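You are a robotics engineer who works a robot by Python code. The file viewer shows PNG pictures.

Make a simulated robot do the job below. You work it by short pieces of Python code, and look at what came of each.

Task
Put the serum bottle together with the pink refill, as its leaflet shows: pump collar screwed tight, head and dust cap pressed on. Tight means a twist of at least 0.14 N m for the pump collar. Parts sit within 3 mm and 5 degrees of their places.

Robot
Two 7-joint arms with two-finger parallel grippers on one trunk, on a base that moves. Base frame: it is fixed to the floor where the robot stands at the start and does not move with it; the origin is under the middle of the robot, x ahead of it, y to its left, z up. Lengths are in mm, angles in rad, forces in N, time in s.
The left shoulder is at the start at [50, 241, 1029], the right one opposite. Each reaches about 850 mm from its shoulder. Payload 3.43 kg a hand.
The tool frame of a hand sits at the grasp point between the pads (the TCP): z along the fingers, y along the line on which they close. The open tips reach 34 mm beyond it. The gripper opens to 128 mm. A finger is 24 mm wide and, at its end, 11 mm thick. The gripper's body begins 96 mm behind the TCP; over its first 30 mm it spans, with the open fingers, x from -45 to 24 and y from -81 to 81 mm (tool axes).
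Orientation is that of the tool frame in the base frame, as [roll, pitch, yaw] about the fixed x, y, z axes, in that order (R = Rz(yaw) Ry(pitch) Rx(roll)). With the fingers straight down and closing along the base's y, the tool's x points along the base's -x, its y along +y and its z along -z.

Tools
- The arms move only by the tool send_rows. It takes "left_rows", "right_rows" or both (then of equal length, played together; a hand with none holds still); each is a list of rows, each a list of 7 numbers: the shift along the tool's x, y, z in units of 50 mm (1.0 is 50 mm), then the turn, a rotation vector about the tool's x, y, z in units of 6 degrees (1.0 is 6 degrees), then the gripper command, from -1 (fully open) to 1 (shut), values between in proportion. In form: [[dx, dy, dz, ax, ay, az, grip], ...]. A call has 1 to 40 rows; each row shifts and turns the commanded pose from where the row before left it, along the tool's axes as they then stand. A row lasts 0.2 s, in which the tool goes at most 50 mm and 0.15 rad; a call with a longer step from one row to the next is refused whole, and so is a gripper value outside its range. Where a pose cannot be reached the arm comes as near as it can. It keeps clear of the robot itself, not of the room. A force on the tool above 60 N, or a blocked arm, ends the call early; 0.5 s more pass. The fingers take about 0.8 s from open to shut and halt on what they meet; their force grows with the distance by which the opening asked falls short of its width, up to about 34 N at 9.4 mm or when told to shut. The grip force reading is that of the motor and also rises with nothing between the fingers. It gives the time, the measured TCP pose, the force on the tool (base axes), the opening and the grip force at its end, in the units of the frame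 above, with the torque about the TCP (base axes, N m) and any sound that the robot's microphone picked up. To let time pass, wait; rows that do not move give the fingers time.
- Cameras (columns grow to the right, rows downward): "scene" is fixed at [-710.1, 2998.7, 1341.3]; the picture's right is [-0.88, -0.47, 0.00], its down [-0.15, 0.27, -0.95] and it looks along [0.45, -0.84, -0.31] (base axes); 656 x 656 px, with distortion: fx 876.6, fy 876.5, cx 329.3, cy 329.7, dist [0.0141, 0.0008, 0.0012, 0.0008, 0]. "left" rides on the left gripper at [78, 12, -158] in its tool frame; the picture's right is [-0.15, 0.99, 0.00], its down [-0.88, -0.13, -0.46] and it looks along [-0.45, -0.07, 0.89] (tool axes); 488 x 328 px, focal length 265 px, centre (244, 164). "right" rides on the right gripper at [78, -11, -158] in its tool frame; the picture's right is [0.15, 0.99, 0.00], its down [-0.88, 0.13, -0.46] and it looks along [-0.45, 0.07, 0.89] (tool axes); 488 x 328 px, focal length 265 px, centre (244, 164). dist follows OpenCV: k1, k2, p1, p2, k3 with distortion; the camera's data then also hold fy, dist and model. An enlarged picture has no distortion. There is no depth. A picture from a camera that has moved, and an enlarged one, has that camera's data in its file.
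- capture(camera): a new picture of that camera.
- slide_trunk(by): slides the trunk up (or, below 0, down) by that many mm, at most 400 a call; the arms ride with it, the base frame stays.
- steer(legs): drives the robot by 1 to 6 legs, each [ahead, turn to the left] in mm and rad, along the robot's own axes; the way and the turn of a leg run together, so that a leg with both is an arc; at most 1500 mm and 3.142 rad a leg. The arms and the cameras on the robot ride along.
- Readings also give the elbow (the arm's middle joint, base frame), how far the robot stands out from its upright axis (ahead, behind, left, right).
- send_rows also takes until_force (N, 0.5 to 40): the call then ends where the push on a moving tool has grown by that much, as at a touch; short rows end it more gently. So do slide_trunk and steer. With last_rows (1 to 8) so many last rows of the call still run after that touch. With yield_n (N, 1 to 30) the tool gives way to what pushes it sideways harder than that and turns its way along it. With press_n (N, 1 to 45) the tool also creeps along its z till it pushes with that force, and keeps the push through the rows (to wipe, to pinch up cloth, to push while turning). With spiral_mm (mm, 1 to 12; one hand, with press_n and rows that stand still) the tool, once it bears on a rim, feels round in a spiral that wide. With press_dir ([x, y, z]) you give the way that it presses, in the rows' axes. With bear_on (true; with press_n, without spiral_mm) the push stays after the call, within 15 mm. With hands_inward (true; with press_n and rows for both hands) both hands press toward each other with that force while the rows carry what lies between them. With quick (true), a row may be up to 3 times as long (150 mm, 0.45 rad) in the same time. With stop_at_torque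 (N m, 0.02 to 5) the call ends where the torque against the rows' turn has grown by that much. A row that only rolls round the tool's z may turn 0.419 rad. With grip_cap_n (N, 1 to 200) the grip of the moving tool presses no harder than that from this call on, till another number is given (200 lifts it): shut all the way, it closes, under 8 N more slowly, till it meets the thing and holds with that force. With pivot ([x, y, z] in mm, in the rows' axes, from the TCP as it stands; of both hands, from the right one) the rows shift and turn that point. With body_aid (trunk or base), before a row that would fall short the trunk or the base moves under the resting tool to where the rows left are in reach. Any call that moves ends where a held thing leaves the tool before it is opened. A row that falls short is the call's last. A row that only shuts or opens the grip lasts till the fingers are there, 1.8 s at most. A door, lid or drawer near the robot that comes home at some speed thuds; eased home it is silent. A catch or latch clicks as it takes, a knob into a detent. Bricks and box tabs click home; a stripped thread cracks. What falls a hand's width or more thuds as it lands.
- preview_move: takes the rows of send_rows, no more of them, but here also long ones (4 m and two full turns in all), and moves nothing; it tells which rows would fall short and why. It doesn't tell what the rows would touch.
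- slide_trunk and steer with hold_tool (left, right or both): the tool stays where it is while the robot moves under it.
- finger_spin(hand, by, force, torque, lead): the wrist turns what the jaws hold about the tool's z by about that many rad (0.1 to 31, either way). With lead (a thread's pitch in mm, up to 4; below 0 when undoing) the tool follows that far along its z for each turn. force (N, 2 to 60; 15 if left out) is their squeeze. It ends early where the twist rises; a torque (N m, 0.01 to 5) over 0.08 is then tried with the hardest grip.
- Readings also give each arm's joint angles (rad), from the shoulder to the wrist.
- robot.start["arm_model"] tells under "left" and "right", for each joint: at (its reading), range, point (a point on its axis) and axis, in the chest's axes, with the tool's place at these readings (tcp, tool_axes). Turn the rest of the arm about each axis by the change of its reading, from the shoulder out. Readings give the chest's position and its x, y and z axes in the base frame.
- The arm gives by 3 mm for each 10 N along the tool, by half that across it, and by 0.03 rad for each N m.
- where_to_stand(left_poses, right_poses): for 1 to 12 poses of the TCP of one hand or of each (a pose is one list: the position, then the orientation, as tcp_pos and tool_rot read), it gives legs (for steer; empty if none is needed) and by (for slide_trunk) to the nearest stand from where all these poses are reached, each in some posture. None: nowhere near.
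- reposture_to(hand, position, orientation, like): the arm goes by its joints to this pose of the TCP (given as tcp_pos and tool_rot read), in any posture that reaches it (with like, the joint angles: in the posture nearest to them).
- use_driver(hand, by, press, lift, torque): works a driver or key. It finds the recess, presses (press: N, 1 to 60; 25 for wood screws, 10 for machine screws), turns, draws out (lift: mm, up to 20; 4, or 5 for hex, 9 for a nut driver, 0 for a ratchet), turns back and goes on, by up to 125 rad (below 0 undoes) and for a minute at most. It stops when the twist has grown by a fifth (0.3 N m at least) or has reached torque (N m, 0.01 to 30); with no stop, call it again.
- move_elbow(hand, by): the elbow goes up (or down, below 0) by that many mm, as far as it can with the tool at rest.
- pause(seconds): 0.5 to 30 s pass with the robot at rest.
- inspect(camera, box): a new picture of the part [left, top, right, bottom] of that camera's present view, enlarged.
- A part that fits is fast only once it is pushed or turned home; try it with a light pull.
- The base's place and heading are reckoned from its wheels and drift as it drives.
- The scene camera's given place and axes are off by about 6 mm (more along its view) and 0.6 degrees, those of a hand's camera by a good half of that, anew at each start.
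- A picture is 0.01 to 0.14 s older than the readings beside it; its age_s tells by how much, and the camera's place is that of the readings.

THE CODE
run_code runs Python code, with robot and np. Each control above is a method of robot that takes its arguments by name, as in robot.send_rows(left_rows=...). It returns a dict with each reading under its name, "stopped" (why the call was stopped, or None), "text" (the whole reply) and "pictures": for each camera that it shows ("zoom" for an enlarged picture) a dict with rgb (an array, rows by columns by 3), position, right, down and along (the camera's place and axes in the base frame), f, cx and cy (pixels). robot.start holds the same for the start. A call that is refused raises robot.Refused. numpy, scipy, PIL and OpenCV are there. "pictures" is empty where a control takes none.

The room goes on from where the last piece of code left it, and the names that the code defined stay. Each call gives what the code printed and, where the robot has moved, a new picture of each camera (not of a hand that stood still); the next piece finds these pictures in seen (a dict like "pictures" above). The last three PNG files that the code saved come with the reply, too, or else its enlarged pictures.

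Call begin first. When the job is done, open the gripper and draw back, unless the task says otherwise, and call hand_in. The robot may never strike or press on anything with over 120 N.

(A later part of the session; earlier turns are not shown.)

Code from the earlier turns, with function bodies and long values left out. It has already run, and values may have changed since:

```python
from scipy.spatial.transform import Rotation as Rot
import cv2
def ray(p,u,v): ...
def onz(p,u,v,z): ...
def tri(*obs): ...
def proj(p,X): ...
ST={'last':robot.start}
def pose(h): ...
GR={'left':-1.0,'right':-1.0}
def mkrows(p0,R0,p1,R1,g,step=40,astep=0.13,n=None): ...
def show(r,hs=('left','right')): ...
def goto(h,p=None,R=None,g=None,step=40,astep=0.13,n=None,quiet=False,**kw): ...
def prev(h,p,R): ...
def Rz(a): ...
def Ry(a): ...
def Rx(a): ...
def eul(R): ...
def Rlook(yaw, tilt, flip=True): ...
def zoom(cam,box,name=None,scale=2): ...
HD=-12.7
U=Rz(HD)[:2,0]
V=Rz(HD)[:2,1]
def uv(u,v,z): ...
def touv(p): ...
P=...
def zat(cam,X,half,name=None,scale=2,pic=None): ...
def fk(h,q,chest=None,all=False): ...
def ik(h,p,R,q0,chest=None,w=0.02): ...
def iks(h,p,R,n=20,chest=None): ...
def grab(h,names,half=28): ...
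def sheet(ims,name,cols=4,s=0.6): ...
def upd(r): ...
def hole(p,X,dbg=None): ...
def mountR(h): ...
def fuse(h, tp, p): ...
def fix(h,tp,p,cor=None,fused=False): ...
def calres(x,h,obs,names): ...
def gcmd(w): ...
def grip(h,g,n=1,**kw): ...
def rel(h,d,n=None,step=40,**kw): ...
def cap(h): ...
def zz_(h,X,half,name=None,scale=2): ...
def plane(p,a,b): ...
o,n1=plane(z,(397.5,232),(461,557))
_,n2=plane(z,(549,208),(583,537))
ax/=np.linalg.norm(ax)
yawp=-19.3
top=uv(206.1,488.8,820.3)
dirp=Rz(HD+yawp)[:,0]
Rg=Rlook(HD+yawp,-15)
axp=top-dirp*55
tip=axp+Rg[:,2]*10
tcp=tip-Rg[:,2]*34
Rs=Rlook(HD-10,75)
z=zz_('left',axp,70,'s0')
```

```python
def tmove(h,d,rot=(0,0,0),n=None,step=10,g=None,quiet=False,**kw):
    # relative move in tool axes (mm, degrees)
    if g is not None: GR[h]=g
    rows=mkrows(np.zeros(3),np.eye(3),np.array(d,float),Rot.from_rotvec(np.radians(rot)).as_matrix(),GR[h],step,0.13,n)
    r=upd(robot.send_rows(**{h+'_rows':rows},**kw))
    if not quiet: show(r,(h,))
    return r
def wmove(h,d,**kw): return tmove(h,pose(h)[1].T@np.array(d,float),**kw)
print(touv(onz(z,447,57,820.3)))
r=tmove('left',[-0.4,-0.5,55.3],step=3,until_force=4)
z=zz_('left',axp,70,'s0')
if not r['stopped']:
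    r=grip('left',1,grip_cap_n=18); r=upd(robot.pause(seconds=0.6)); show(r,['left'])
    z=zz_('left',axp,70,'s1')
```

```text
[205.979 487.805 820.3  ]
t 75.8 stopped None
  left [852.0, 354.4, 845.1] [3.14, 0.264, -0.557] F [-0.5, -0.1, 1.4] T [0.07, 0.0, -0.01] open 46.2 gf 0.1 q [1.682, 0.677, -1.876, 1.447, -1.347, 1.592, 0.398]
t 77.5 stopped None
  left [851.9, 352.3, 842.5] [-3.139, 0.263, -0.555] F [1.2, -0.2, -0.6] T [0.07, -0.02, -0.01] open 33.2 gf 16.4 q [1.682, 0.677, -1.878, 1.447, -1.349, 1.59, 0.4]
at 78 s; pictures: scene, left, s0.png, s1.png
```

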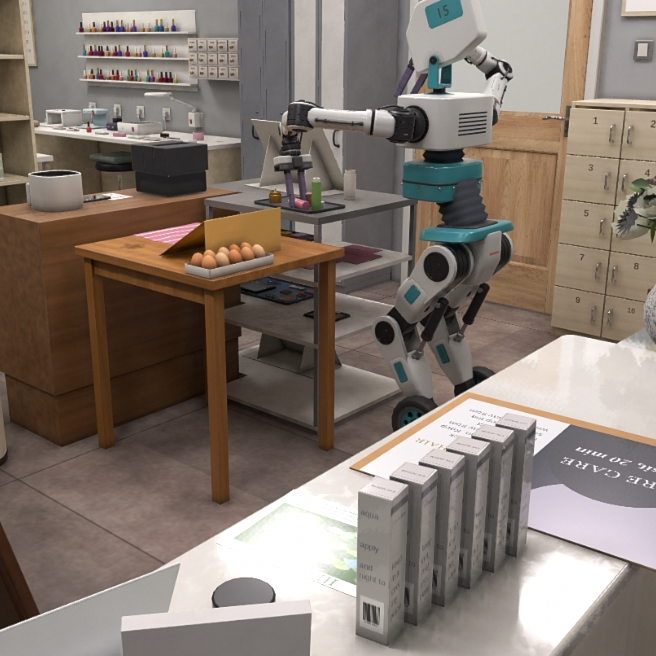

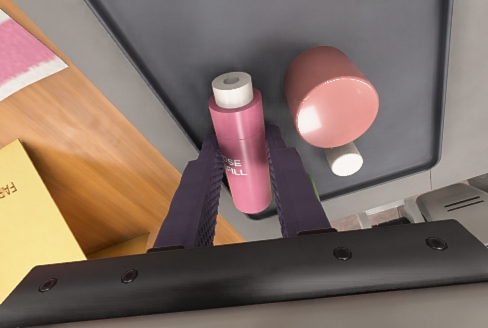

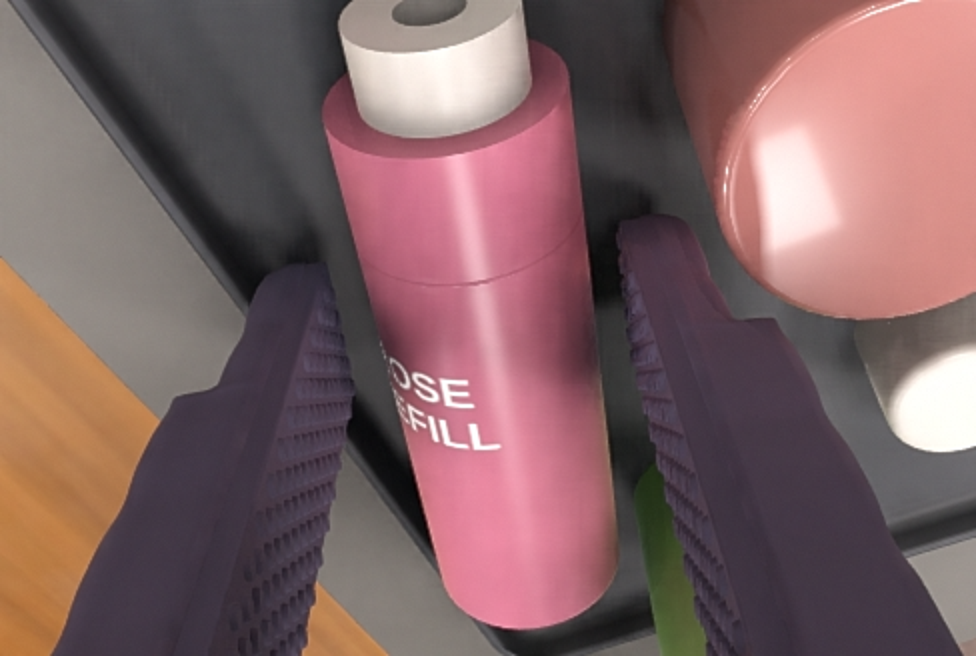

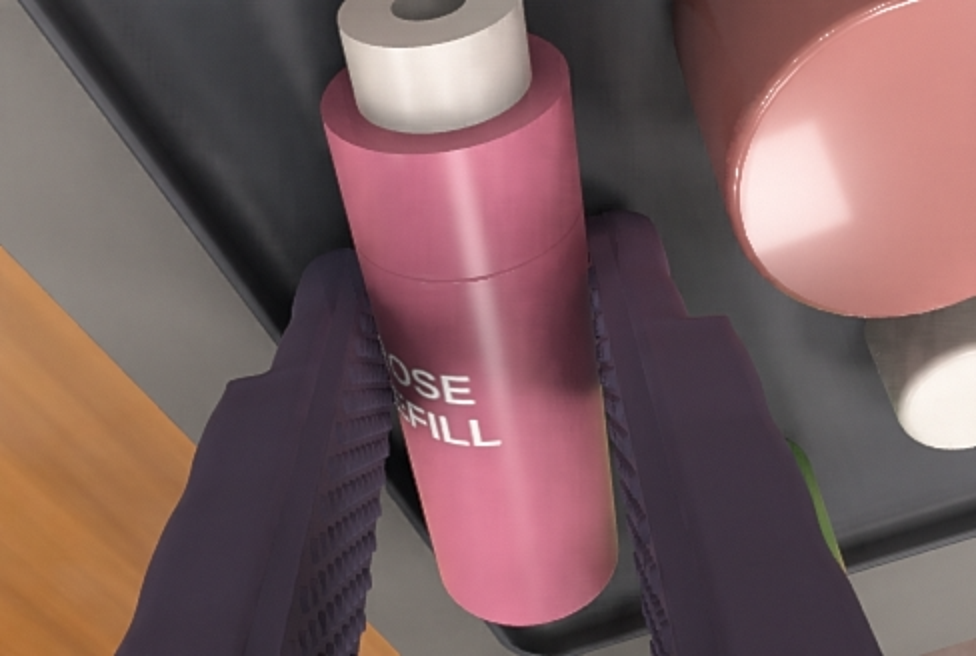

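```python
hold0=cap('left')
r=tmove('left',[0,0,-50],step=10)
r=wmove('left',[0,0,130],step=25)
r=goto('left',uv(176,324,1000),Rs,step=25,astep=0.1)
robot.pause(seconds=0.5)
hold1=cap('left')
sheet([hold0['rgb'],hold1['rgb']],'s0',cols=2,s=1.2)
z=zoom('scene',[280,110,380,210],'s1',1)
```

```text
t 79.0 stopped None
  left [861.8, 346.6, 891.8] [-3.14, 0.263, -0.555] F [0.6, 0.5, -0.8] T [-0.02, -0.03, 0.02] open 33.2 gf 15.9 q [1.751, 0.648, -1.836, 1.393, -1.304, 1.689, 0.38]
t 80.7 stopped None
  left [861.4, 346.1, 1022.6] [-3.139, 0.261, -0.556] F [-0.5, 0.1, 0.2] T [-0.03, -0.02, 0.01] open 33.2 gf 15.9 q [2.035, 0.592, -1.901, 1.293, -1.107, 1.869, 0.328]
t 84.5 stopped None
  left [826.0, 174.1, 999.7] [3.126, -1.313, -0.378] F [0.3, -0.1, -1.3] T [0.02, 0.04, -0.01] open 33.2 gf 15.9 q [2.201, 0.302, -2.375, 2.419, -2.85, 1.454, 2.388]
at 85 s; pictures: scene, left, s0.png, s1.png
```

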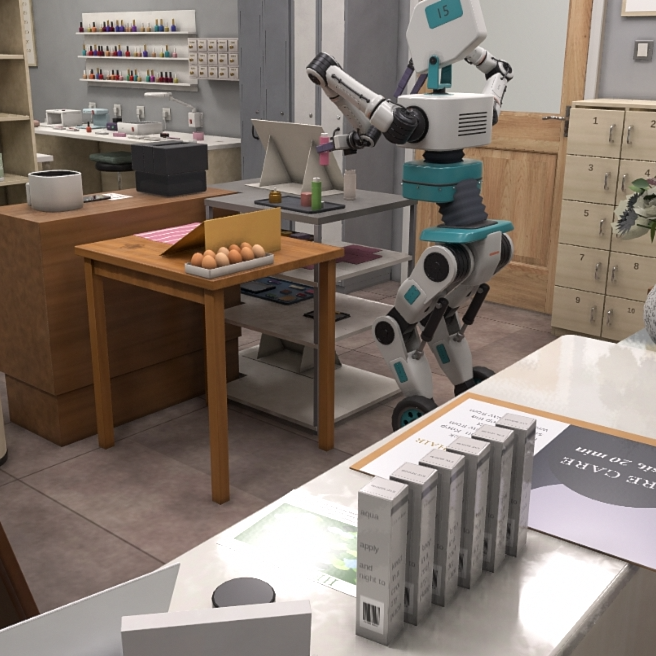

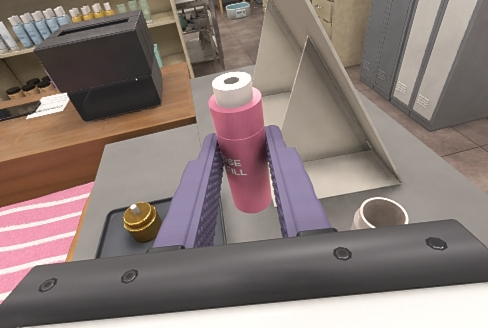

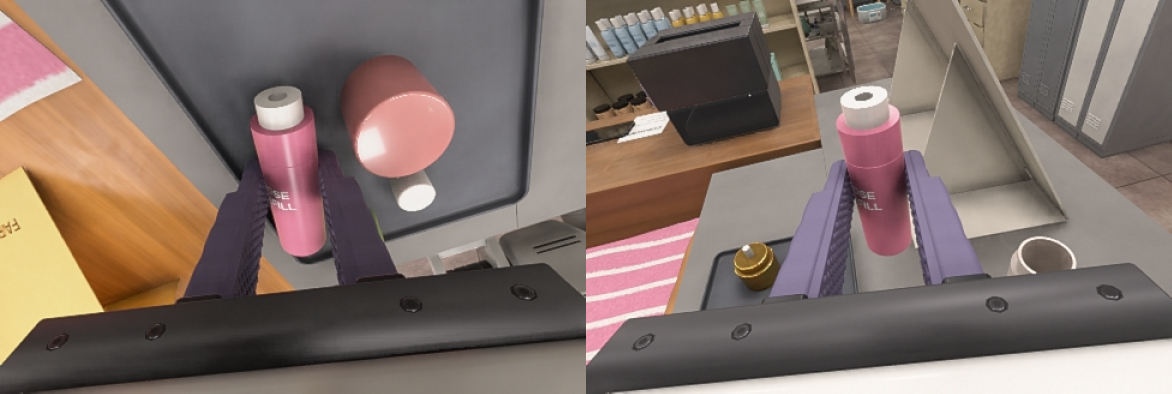

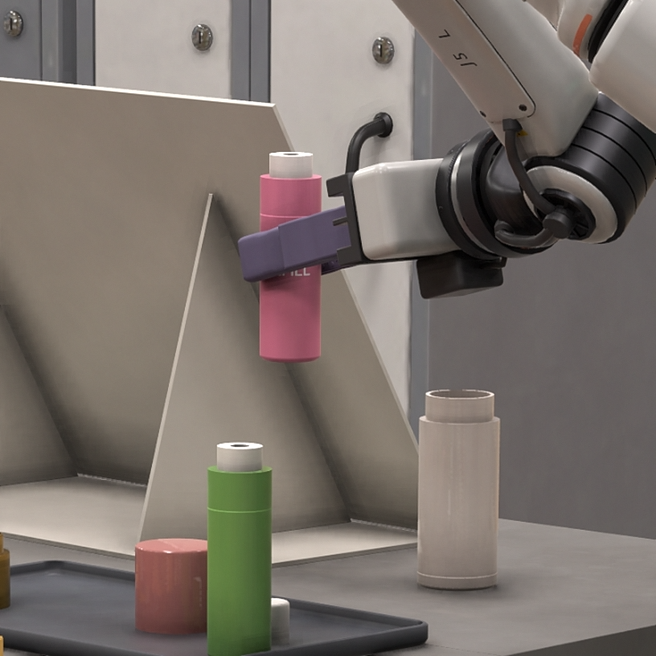

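```python
print(prev('left',uv(176,324,855),Rs))
print(prev('left',uv(176,324,855),Rlook(HD-25,75)))
iks('left',uv(176,324,862),Rs)
print(touv(ST['last']['left_elbow']))
```

```text
left hand would fall short: row 2, 3, 4 (row 2: joint 3, 5 at its end (1 is at the shoulder); short by 34.0 mm and 0.0 rad; another posture of the arm reaches the last pose; with body_aid the robot looks for a place from which the rows are in reach)
left hand would fall short: row 1, 2, 3, 4 (row 1: joint 3, 5 at its end (1 is at the shoulder); short by 21.0 mm and 0.035 rad; another posture of the arm reaches the last pose; with body_aid the robot looks for a place from which the rows are in reach)
   [ 0.476  0.601 -1.185  2.204 -0.535 -1.228 -1.889] marg 0.31 elbow [-133.13   648.716  879.038]
   [ 0.156  0.427 -0.847  2.204  2.58   1.051  0.936] marg 0.28 elbow [-203.854  603.446  829.384]
   [-0.31  -0.322 -0.305  2.204 -0.216 -0.656  2.945] marg 0.06 elbow [-332.958  384.927  828.225]
[ -12.234  569.647 1277.2  ]
at 85 s; pictures: scene
```

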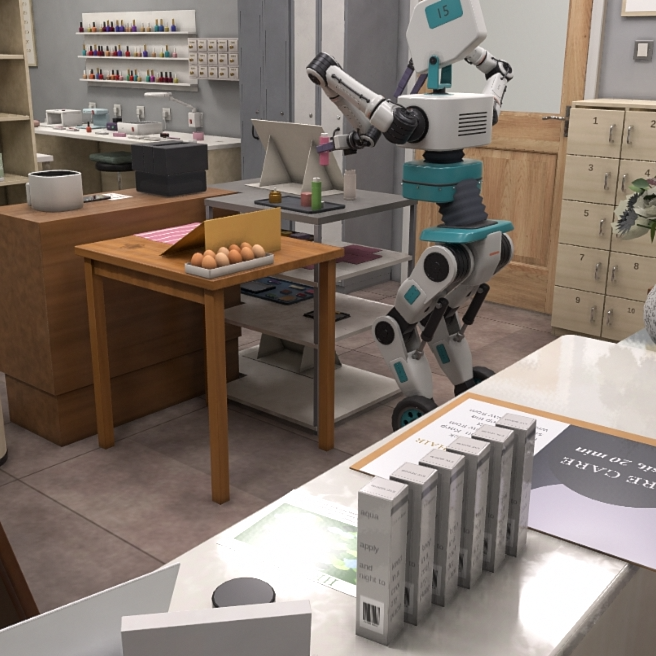

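```python
for y,u,v in [(5,176,324),(15,176,318),(25,176,312),(35,180,310),(15,200,320),(25,200,315)]:
    p0,R0=pose('left'); R1=Rlook(HD+y,75)
    rows=mkrows(p0,R0,uv(u,v,1000),R1,1)+mkrows(uv(u,v,1000),R1,uv(u,v,855),R1,1,step=20)
    print(y,u,v,robot.preview_move(left_rows=rows)['text'][:200])
```

```text
5 176 324 every row is in reach
15 176 318 every row is in reach
25 176 312 every row is in reach
35 180 310 every row is in reach
15 200 320 every row is in reach
25 200 315 every row is in reach
at 85 s; pictures: scene
```

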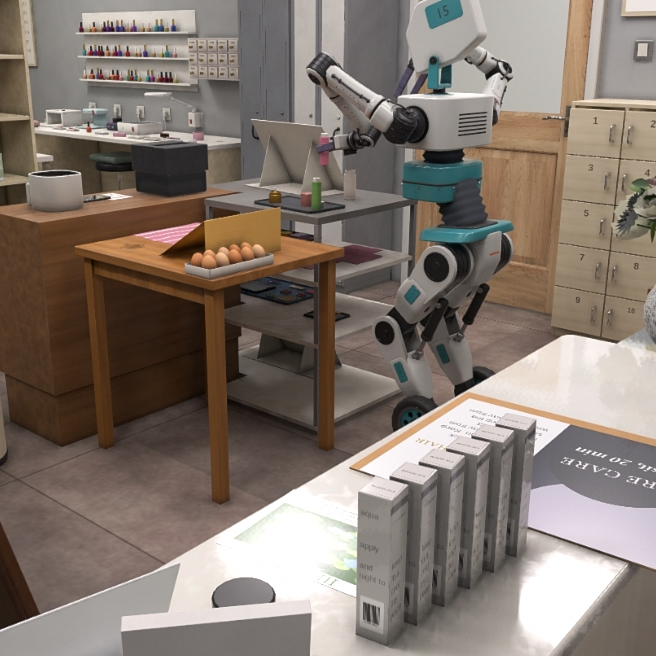

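```python
Rs=Rlook(HD+12,75)
print(prev('left',uv(165,322,1000),Rs))
r=goto('left',uv(165,322,1000),Rs,step=25,astep=0.1)
t=prev('left',uv(165,322,855),Rs);print(t)
if 'every row' in t:
    r=goto('left',uv(165,322,880),Rs,step=15)
    r=goto('left',None,Rs,n=1)
    robot.pause(seconds=0.5)
    z=zoom('scene',[290,140,370,220],'s1',1)
```

```text
every row is in reach
t 86.3 stopped None
  left [814.6, 172.4, 999.1] [3.139, -1.305, -0.015] F [-0.3, 0.1, -0.3] T [0.0, 0.0, -0.01] open 33.2 gf 16.4 q [2.075, 0.068, -2.143, 2.243, -2.395, 1.824, 2.445]
every row is in reach
t 88.2 stopped None
  left [815.0, 175.3, 880.3] [3.138, -1.309, -0.007] F [-0.3, 0.3, -0.7] T [-0.02, 0.0, 0.01] open 33.2 gf 16.0 q [1.787, -0.084, -2.388, 2.086, -2.576, 1.868, 2.642]
t 88.5 stopped None
  left [814.9, 175.4, 880.5] [3.14, -1.308, -0.008] F [-0.8, 0.0, 0.3] T [0.02, 0.04, -0.02] open 33.2 gf 16.3 q [1.789, -0.082, -2.386, 2.087, -2.574, 1.866, 2.642]
at 89 s; pictures: scene, left, s1.png
```

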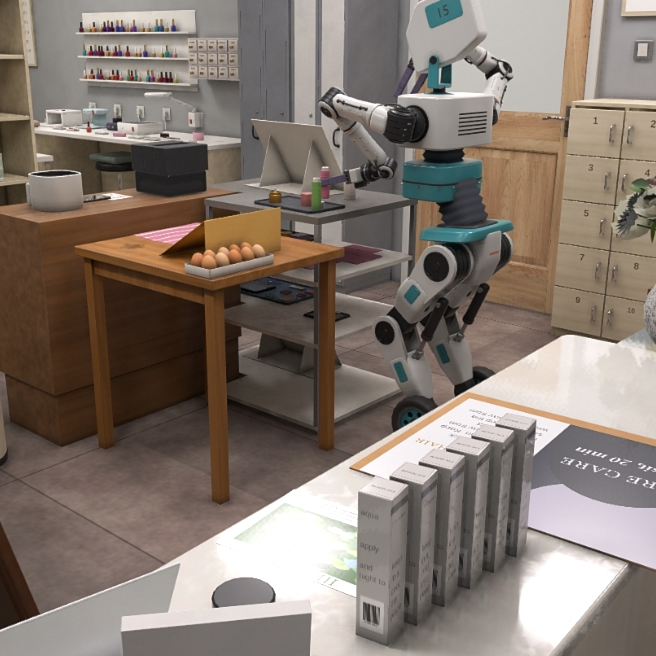

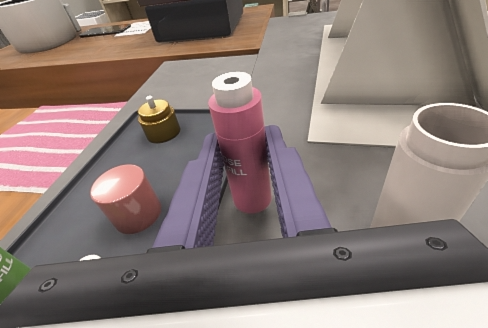

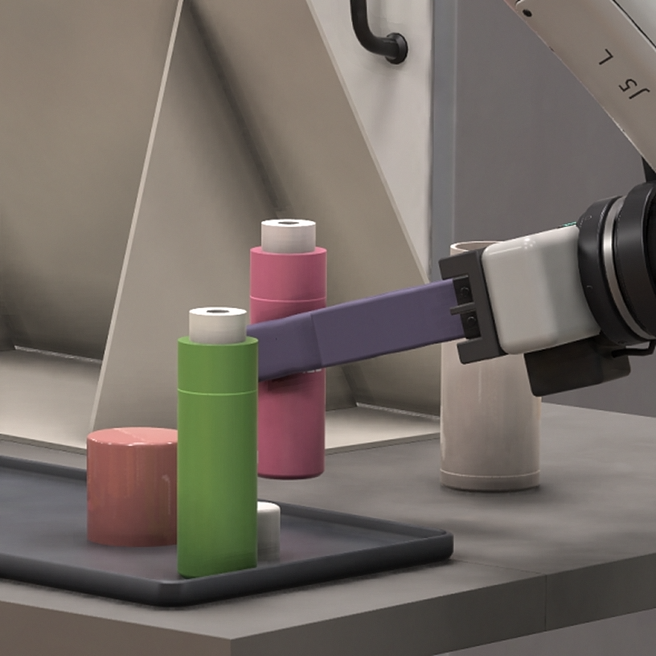

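```python
r=wmove('left',[0,0,-26],step=1.5,until_force=3)
print(r['text'][:300])
r=upd(robot.pause(seconds=0.5)); show(r,['left'])
z=zoom('scene',[290,140,370,220],'s0',1)
```

```text
t 92.4 stopped stopped in row 15 (left hand): the force on the tool changed by as much as was asked; the commanded pose now lies on the row's line, as far along as the tool got
  left [815.1, 174.1, 864.2] [-3.14, -1.31, -0.01] F [0.3, -0.1, -0.2] T [0.02, 0.01, 0.0] open 33.2 gf 15.5 q [1.744, -0.098, -2.414, 2.049, -2.601, 1.866, 2.655]
clock: 92.4
left_tcp_pos: [815.1, 174.1, 864.2]
left_tool_rot: [-3.14, -1.31, -0.01]
left_force: [0.3, -0.1, -0.2]
left_torque: [0.02, 0.01, 0.0]
left_opening: 33.2
left_grip_force: 15.5
left_joint angles: [1.744, -0.098, -2.414, 2.049, -2.601, 1.866, 2.655]
left_elbow: [722.5, 322.7, 1150.5]
right_
t 92.9 stopped None
  left [815.1, 174.1, 864.2] [-3.14, -1.31, -0.008] F [-0.5, -1.1, 0.0] T [0.0, -0.01, 0.03] open 33.2 gf 15.7 q [1.744, -0.098, -2.414, 2.049, -2.601, 1.866, 2.655]
at 93 s; pictures: scene, left, s0.png
```

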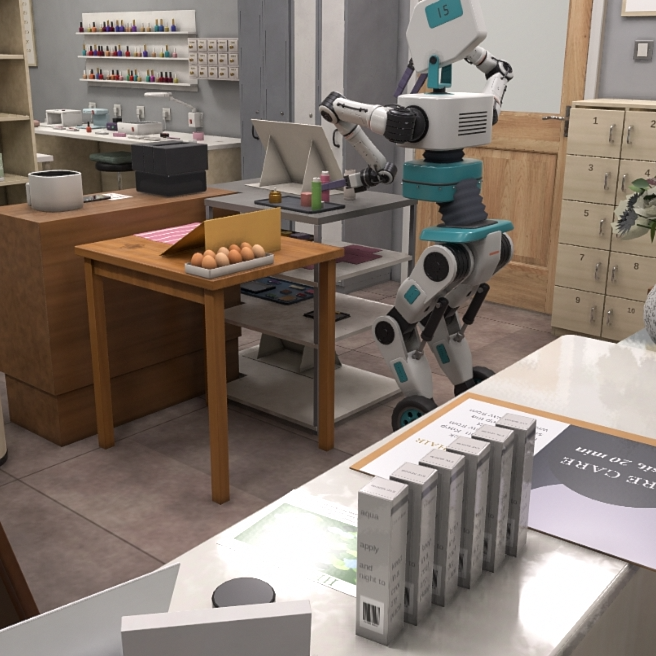

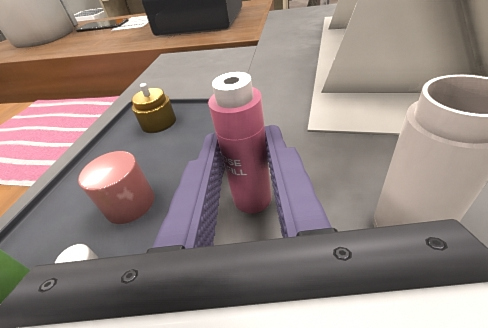

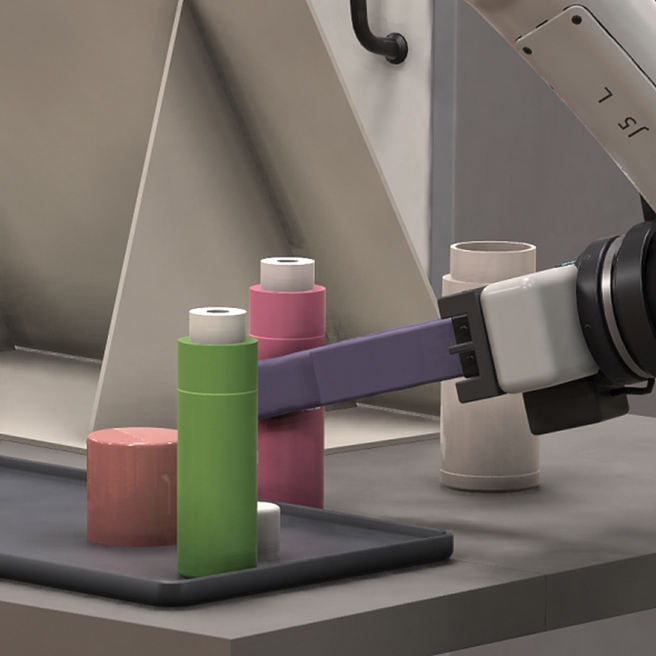

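```python
r=wmove('left',[0,0,-0.5],n=2,quiet=True)
rows=[[0,0,0,0,0,0,gcmd(w)] for w in (30,33,36,40,46,52,58,58,58)]
r=upd(robot.send_rows(left_rows=rows)); GR['left']=gcmd(58); show(r,['left'])
z=zz_('left',uv(188,327,880),80,'s0')
r=wmove('left',[0,0,135],step=15)
```

```text
t 97.1 stopped None
  left [816.4, 175.9, 862.9] [3.141, -1.31, -0.012] F [0.1, 0.4, 0.3] T [-0.02, 0.0, -0.01] open 58.4 gf 0.2 q [1.74, -0.098, -2.417, 2.047, -2.604, 1.866, 2.656]
t 99.6 stopped None
  left [815.3, 174.5, 998.3] [-3.14, -1.308, -0.013] F [0.4, 1.5, -0.1] T [-0.01, -0.02, 0.03] open 58.4 gf 0.0 q [2.065, 0.072, -2.145, 2.243, -2.402, 1.836, 2.443]
at 100 s; pictures: scene, left, s0.png
```

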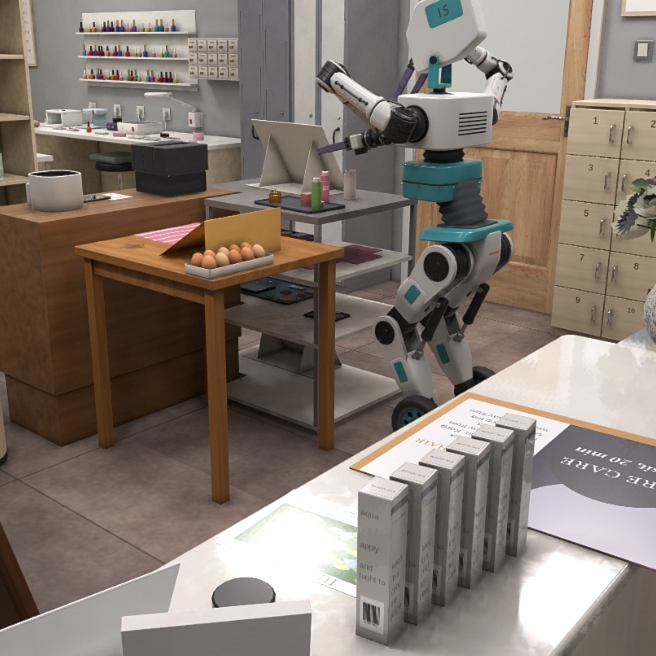

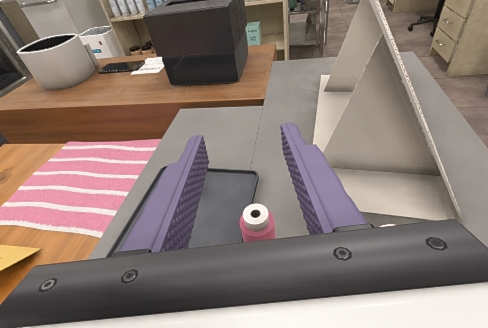

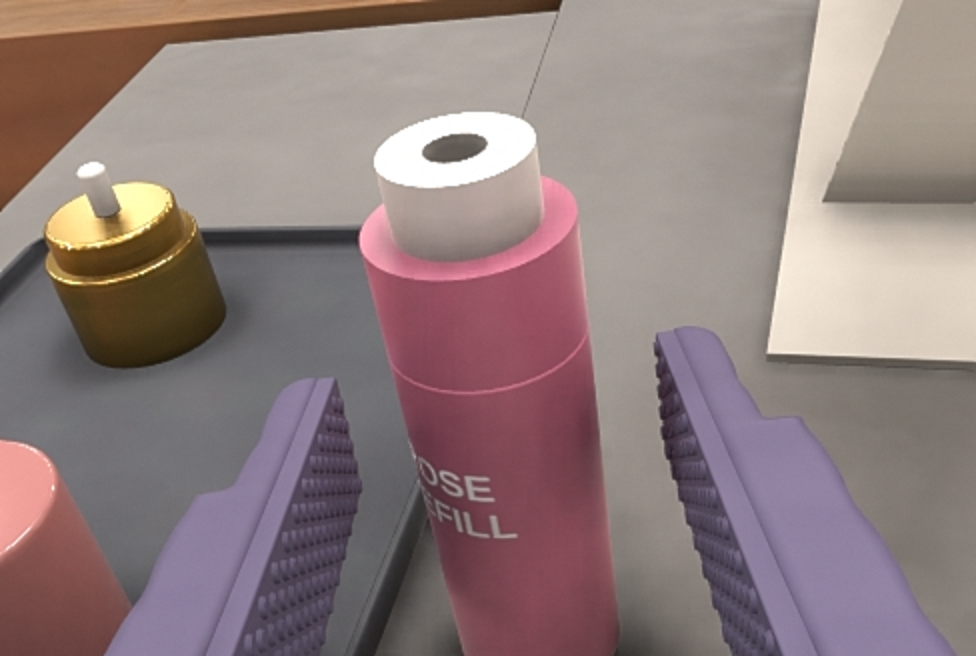

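```python
P['pink']=onz(z,454,148,911); print(touv(P['pink'])); zside=z
r=goto('left',uv(125,300,1010),Rlook(HD,0),step=25,astep=0.1)
robot.pause(seconds=0.5)
za=zz_('left',P['pink'],30,'s0'); zb=zz_('left',P['bottle'],40,'s1')
e=hole(za,None); print(e,tri((za,*e[0]),(zside,454,148)))
```

```text
[189.478 327.77  911.   ]
t 102.8 stopped None
  left [770.7, 161.9, 1008.7] [-3.138, 0.001, -0.221] F [-0.2, 0.4, -0.9] T [0.0, 0.01, 0.0] open 58.4 gf 0.0 q [1.977, 0.353, -1.67, 1.613, -1.189, 1.602, 1.248]
((484.19036865234375, 362.30853271484375), (120.78923797607422, 133.23936462402344), 156.69737243652344) (array([837.753, 174.589, 912.051]), [0.6, 0.6])
at 103 s; pictures: scene, left, s0.png, s1.png
```

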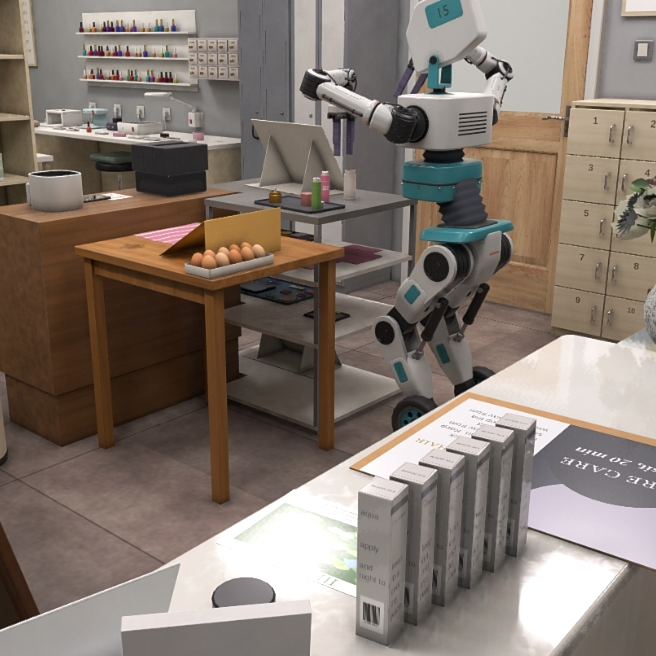

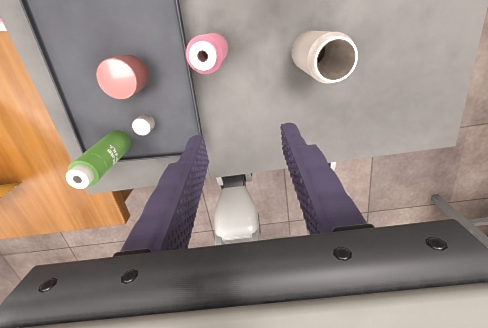

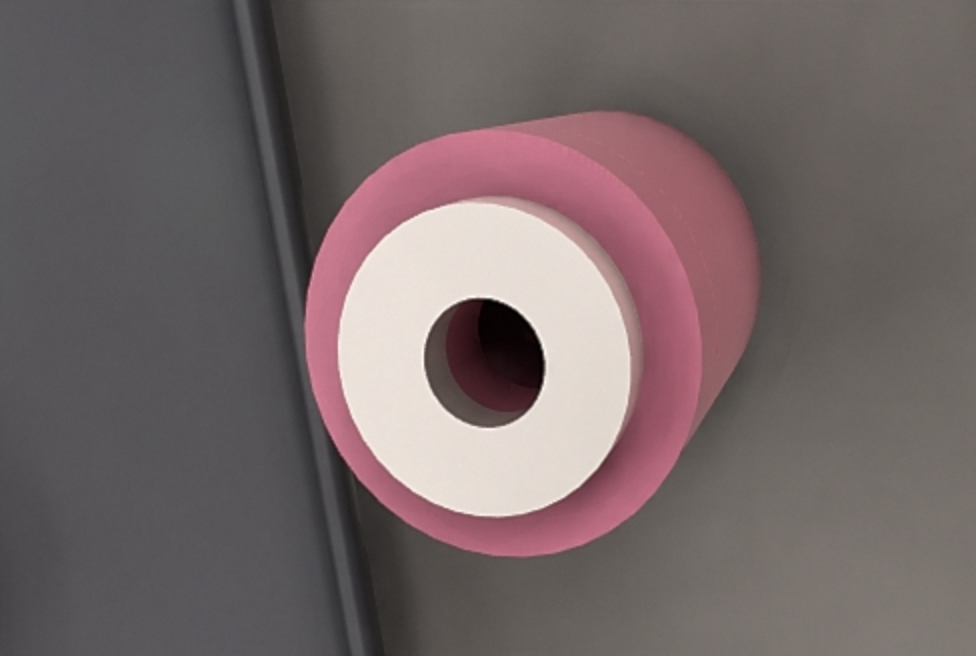

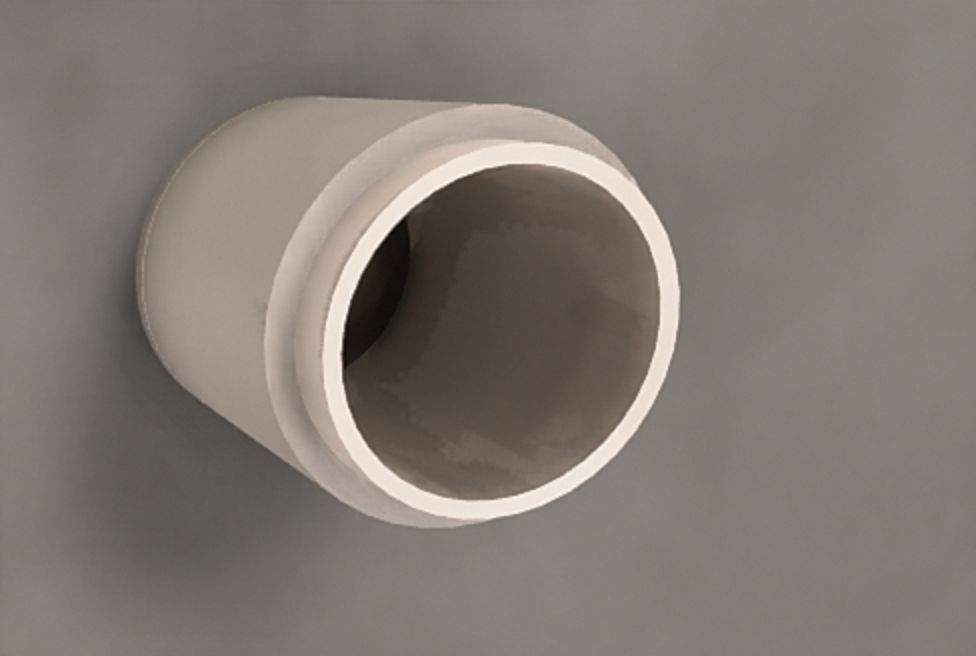

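```python
def backz(p,pts,z):
    pts=np.asarray(pts,float); d=np.array(p['along'])[None]+((pts[:,0]-p['cx'])/p['f'])[:,None]*np.array(p['right'])+((pts[:,1]-p['cy'])/p['f'])[:,None]*np.array(p['down'])
    return p['position']+d*((z-p['position'][2])/d[:,2])[:,None]
def circ(X):
    A=np.c_[2*X[:,0],2*X[:,1],np.ones(len(X))]; s=np.linalg.lstsq(A,(X[:,:2]**2).sum(1),rcond=None)[0]
    c=s[:2]; d=np.linalg.norm(X[:,:2]-c,axis=1); return c,d.mean(),d.std()
def ring(p,z,th=0.8):
    g=p['rgb'].astype(float).min(2); m=(g>th*np.percentile(g,99)).astype(np.uint8)
    cs,hi=cv2.findContours(m,cv2.RETR_CCOMP,cv2.CHAIN_APPROX_NONE)
    k=max([i for i in range(len(cs)) if hi[0][i][3]>=0],key=lambda i:cv2.contourArea(cs[i]))
    return circ(backz(p,cs[k][:,0],z)),circ(backz(p,cs[hi[0][k][3]][:,0],z))
print(ring(za,912)); print(ring(zb,907,0.88))
print(circ(backz(za,[(305,330),(480,128),(702,360),(520,556),(360,480),(350,200)],899)))
print(circ(backz(zb,[(264,345),(300,222),(400,127),(490,103),(430,528),(310,478)],893)))
print(touv([*ring(zb,907,0.88)[0][0],907]))
Rb=Rlook(HD+68,72)
p0,R0=pose('right')
pre=uv(165,210,858)-Rb[:,2]*110
rows=mkrows(p0,R0,pre+[0,0,100],Rb,-1)+mkrows(pre+[0,0,100],Rb,pre,Rb,-1)+mkrows(pre,Rb,uv(165,210,858),Rb,-1)+mkrows(uv(165,210,858),Rb,uv(120,215,858),Rb,-1)
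print(robot.preview_move(right_rows=rows)['text'])
iks('right',uv(120,215,858),Rb); print(ST['last']['right_joint angles'])
```

```text
((array([837.712, 175.259]), np.float64(5.038492891343662), np.float64(0.0268985003226195)), (array([837.747, 175.255]), np.float64(11.988255216407705), np.float64(0.031395375777103905)))
((array([790.885,  63.607]), np.float64(17.678160134302708), np.float64(0.03905939928470666)), (array([790.919,  63.616]), np.float64(19.57170579475603), np.float64(0.06150871124559284)))
(array([837.733, 175.369]), np.float64(17.102693803825236), np.float64(0.08117555630530804))
(array([790.861,  63.637]), np.float64(23.265557805516625), np.float64(0.1096236543643752))
[165.951 209.209 907.   ]
every row is in reach
   [ 0.633  0.947 -1.101  2.055 -1.551  0.314 -0.656] marg 0.46 elbow [-140.079 -235.078  960.545]
   [ 0.073  0.381 -0.261  2.055  1.28  -1.037  2.332] marg 0.46 elbow [-222.669 -104.212  825.286]
   [ 1.031  1.001 -1.579  2.055  1.975 -0.082  2.234] marg 0.46 elbow [-105.07  -243.995 1018.047]
   [ 1.313  0.973 -1.916  2.055 -1.9   -0.096 -0.084] marg 0.46 elbow [ -80.85  -239.415 1057.853]
   [ 1.427  0.944 -2.055  2.056  1.426  0.167  2.913] marg 0.09 elbow [ -70.118 -234.496 1075.517]
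[2.552, 1.059, -1.616, 2.004, -1.159, 1.731, 0.841]
at 103 s; pictures: scene
```

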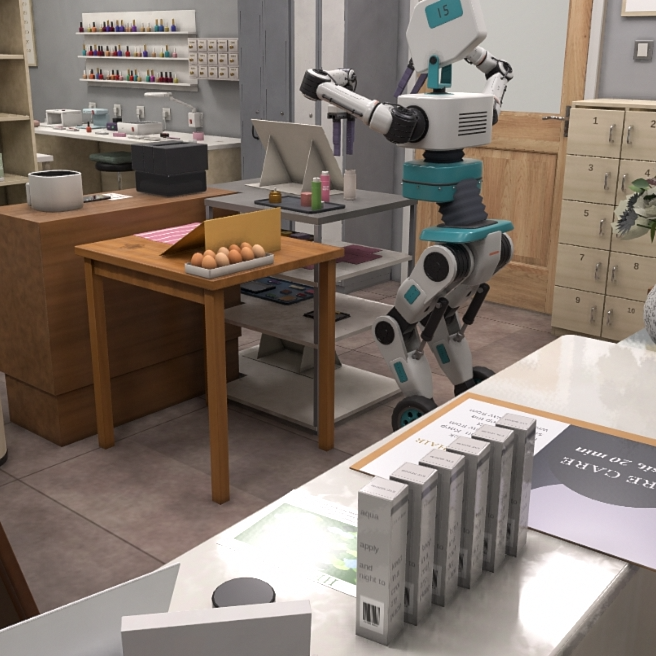

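```python
P['pink']=np.array([837.73,175.26,912]); P['bottle']=np.array([790.9,63.6,907])
Rb=Rlook(HD+82,84)
iks('right',uv(120,215,866),Rb)
p0,R0=pose('right')
pre=uv(166,209,866)-Rb[:,2]*90
hi=uv(110,40,1000)
rows=mkrows(p0,R0,hi,Rb,-1)+mkrows(hi,Rb,pre,Rb,-1)+mkrows(pre,Rb,uv(165,210,866),Rb,-1)+mkrows(uv(165,210,866),Rb,uv(120,215,866),Rb,-1)
print(robot.preview_move(right_rows=rows)['text'],touv(p0),touv(pre))
```

```text
[ 0.376  0.72  -0.694  1.779 -0.971  0.791 -1.414] marg 0.73 elbow [-159.942 -188.444  893.73 ]
   [ 0.207  0.477 -0.36   1.779  1.85  -1.052  1.882] marg 0.73 elbow [-187.536 -129.854  843.94 ]
   [ 1.469  0.831 -2.193  1.779 -2.468 -0.65   0.495] marg 0.37 elbow [ -44.238 -211.77  1078.644]
every row is in reach [  65.12    -2.853 1201.   ] [153.543 120.364 875.408]
at 103 s; pictures: scene
```

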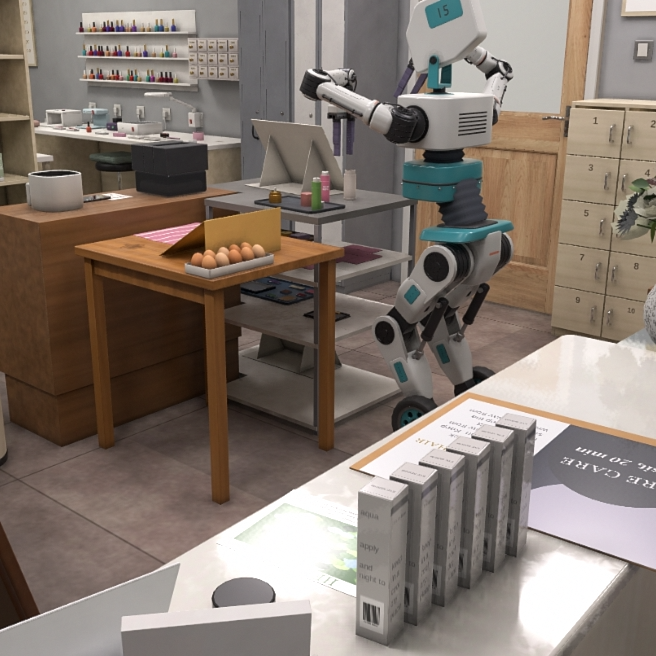

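```python
r=goto('right',hi,Rb,g=gcmd(72),step=30,astep=0.11)
r=goto('right',pre,Rb,step=20)
r=goto('right',pre,Rb,n=1)
robot.pause(seconds=0.5); print(touv(r['right_elbow']))
zr=zz_('right',P['bottle'],60,'s0')
```

```text
t 106.5 stopped None
  right [699.1, -89.2, 999.6] [-3.14, -1.471, 1.205] F [-0.2, 0.8, 0.1] T [-0.01, 0.05, -0.04] open 71.7 gf 0.0 q [1.785, 1.388, -2.105, 1.827, 0.045, 0.991, -1.888]
t 108.6 stopped None
  right [758.6, -20.0, 874.3] [-3.138, -1.464, 1.214] F [-0.4, -0.2, 0.5] T [0.02, -0.02, -0.04] open 71.7 gf 0.1 q [1.414, 0.993, -2.065, 1.587, 0.311, 0.885, -2.302]
t 109.0 stopped None
  right [760.0, -20.7, 876.0] [-3.138, -1.464, 1.206] F [0.7, 0.5, -1.1] T [0.03, -0.02, -0.01] open 71.7 gf 0.0 q [1.414, 1.002, -2.061, 1.595, 0.314, 0.874, -2.302]
[ -84.021 -245.785 1077.4  ]
at 110 s; pictures: scene, right, s0.png
```

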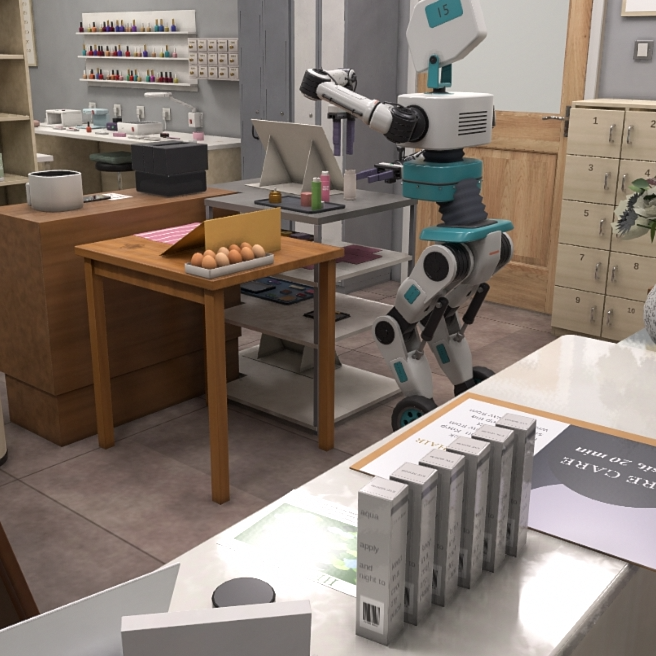

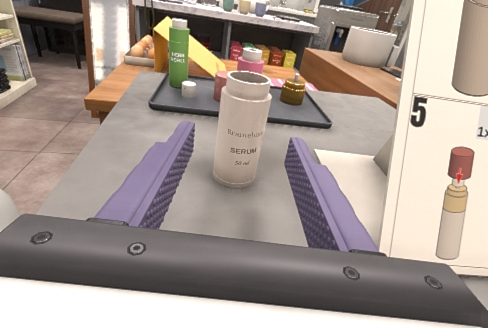

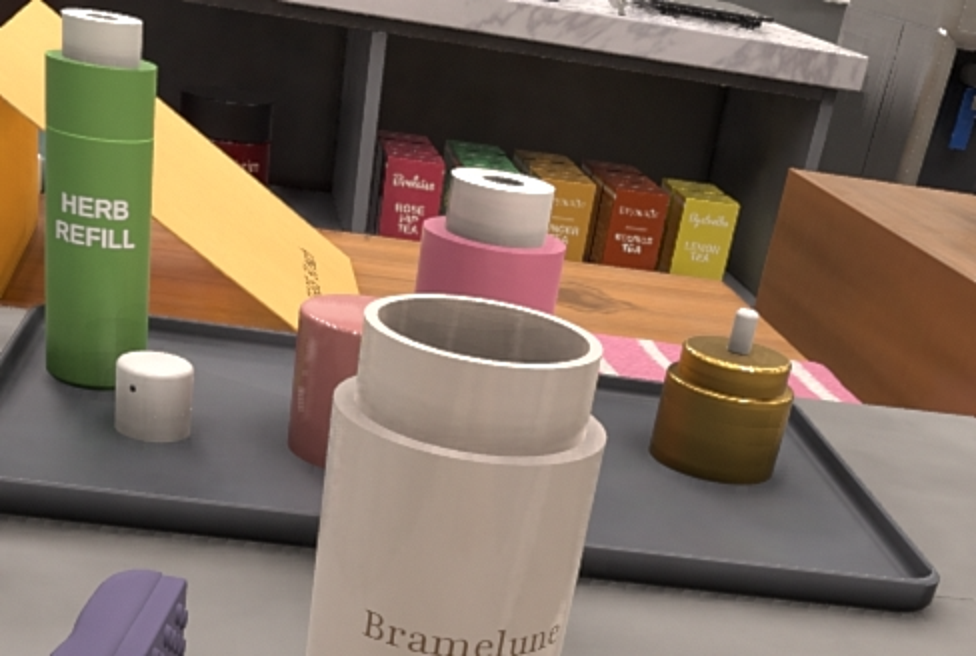

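```python
for n,(u,v) in dict(bottle=(482,330),pink=(502,181),green=(102,15),stem=(747,313)).items():
    d=(P[n]-zr['position'])@zr['along']
    print(n,proj(zr,P[n]),(u,v),(np.array([u,v])-proj(zr,P[n]))*d/zr['f'])
print(tri((zr,482,330),(zb,*proj(zb,P['bottle']))))
pt,Rt=zr['tp']
print(Rt.T@(np.array([790.9,63.6,866])-pt))
```

```text
bottle [488.384 330.184] (482, 330) [-1.036 -0.03 ]
pink [508.205 166.912] (502, 181) [-1.43   3.246]
green [102.067   4.243] (102, 15) [-0.021  3.3  ]
stem [755.028 306.337] (747, 313) [-2.754  2.286]
(array([790.397,  63.754, 906.835]), [0.5, 0.5])
[-0.613 -0.439 91.005]
at 110 s; pictures: none, as the robot has not moved
```

```python
r=tmove('right',[0,-0.8,81],step=6,until_force=4)
if not r['stopped']:
    rows=[[0,0,0,0,0,0,gcmd(w)] for w in (60,54,50)]
    r=upd(robot.send_rows(right_rows=rows))
    r=grip('right',1,grip_cap_n=30); r=upd(robot.pause(seconds=0.6)); show(r,['right'])
zr=zz_('right',P['bottle'],70,'s0')
zb=zz_('left',P['bottle'],60,'s1')
```

```text
t 113.2 stopped None
  right [787.4, 55.5, 866.5] [-3.132, -1.463, 1.197] F [-0.3, 0.5, -0.2] T [-0.01, 0.04, -0.01] open 71.7 gf 0.1 q [1.337, 0.827, -1.977, 1.595, 0.386, 0.703, -2.358]
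t 115.6 stopped None
  right [787.5, 55.7, 866.7] [-3.12, -1.464, 1.189] F [0.5, 0.6, 0.5] T [0.02, 0.0, 0.0] open 44.1 gf 30.2 q [1.337, 0.827, -1.977, 1.595, 0.387, 0.703, -2.356]
at 116 s; pictures: scene, right, s0.png, s1.png
```

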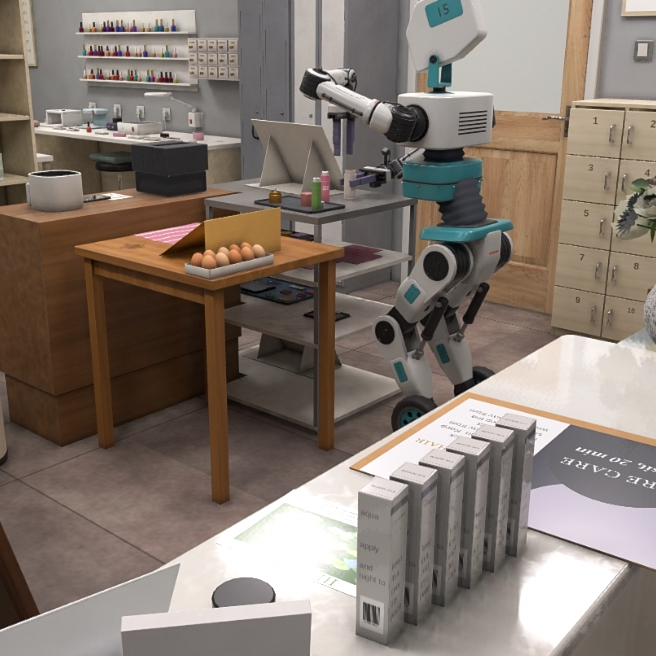

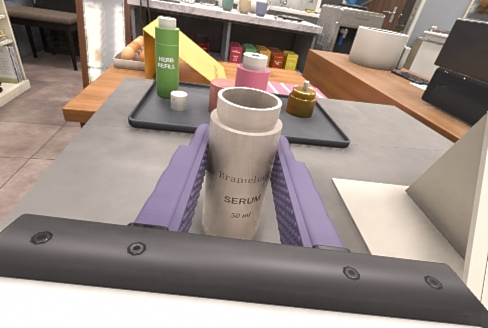

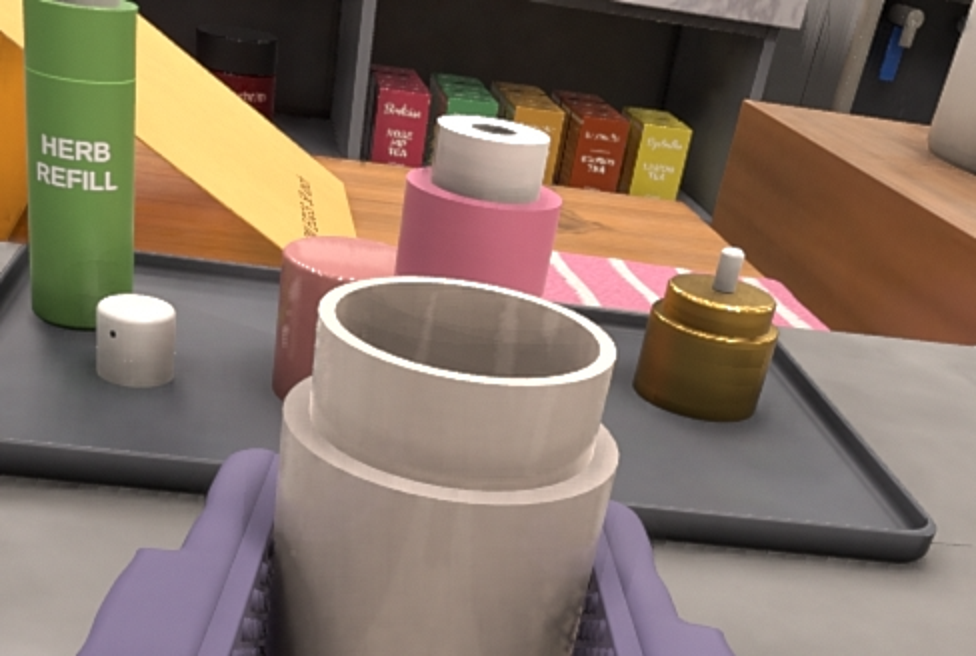

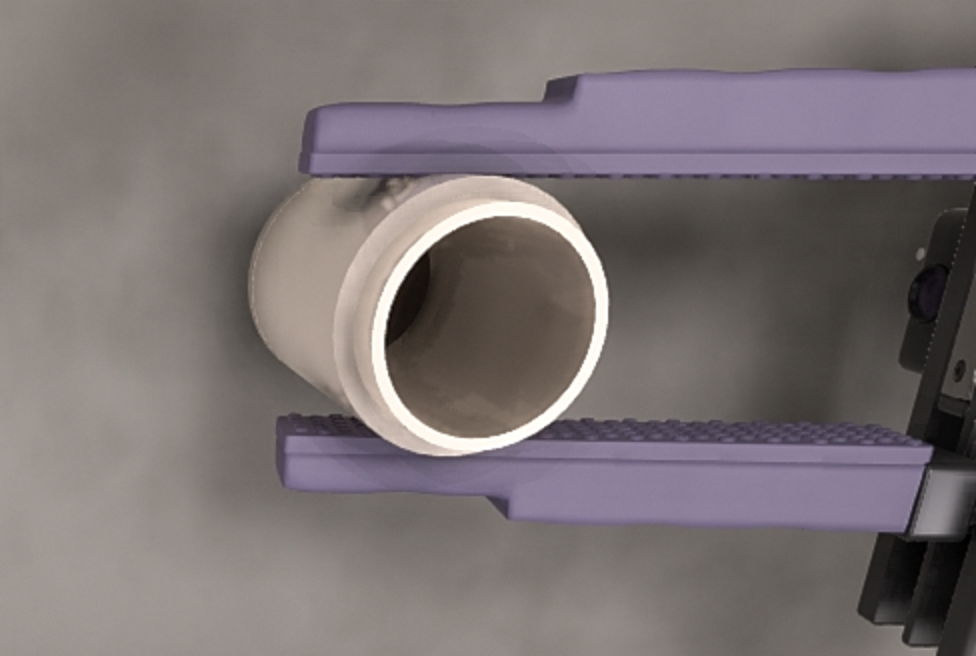

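```python
U3=np.r_[U,0];V3=np.r_[V,0]
r=wmove('right',[0,0,4],step=2,quiet=True)
r=wmove('right',-38*U3,step=8,quiet=True)
r=wmove('right',[0,0,-7],step=0.7,until_force=3)
r=grip('right',gcmd(52),3); r=grip('right',gcmd(49),2)
r=grip('right',1,grip_cap_n=30); r=upd(robot.pause(seconds=0.6)); show(r,['right'])
P['bottle']=P['bottle']-38*U3
zb=zz_('left',P['bottle'],45,'s1'); rr=ring(zb,907,0.9); print(rr); P['bottle'][:2]=rr[0][0]; print(touv(P['bottle']))
```

```text
t 120.5 stopped stopped in row 11 (right hand): the force on the tool changed by as much as was asked; the commanded pose now lies on the row's line, as far along as the tool got
  right [750.8, 63.5, 867.7] [-3.128, -1.465, 1.194] F [-0.3, 0.0, 0.5] T [-0.04, 0.01, 0.03] open 44.1 gf 30.2 q [1.312, 0.922, -1.955, 1.763, 0.368, 0.62, -2.396]
t 124.3 stopped None
  right [750.7, 63.4, 867.7] [-3.121, -1.464, 1.188] F [0.0, -0.2, -0.2] T [-0.04, 0.0, -0.01] open 44.2 gf 30.7 q [1.312, 0.922, -1.955, 1.763, 0.368, 0.62, -2.396]
((array([752.86 ,  72.328]), np.float64(17.694076774889687), np.float64(0.05130945299691371)), (array([753.048,  71.985]), np.float64(19.660807102507615), np.float64(0.5160164037274478)))
[126.939 209.357 907.   ]
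at 124 s; pictures: scene, right, s1.png
```

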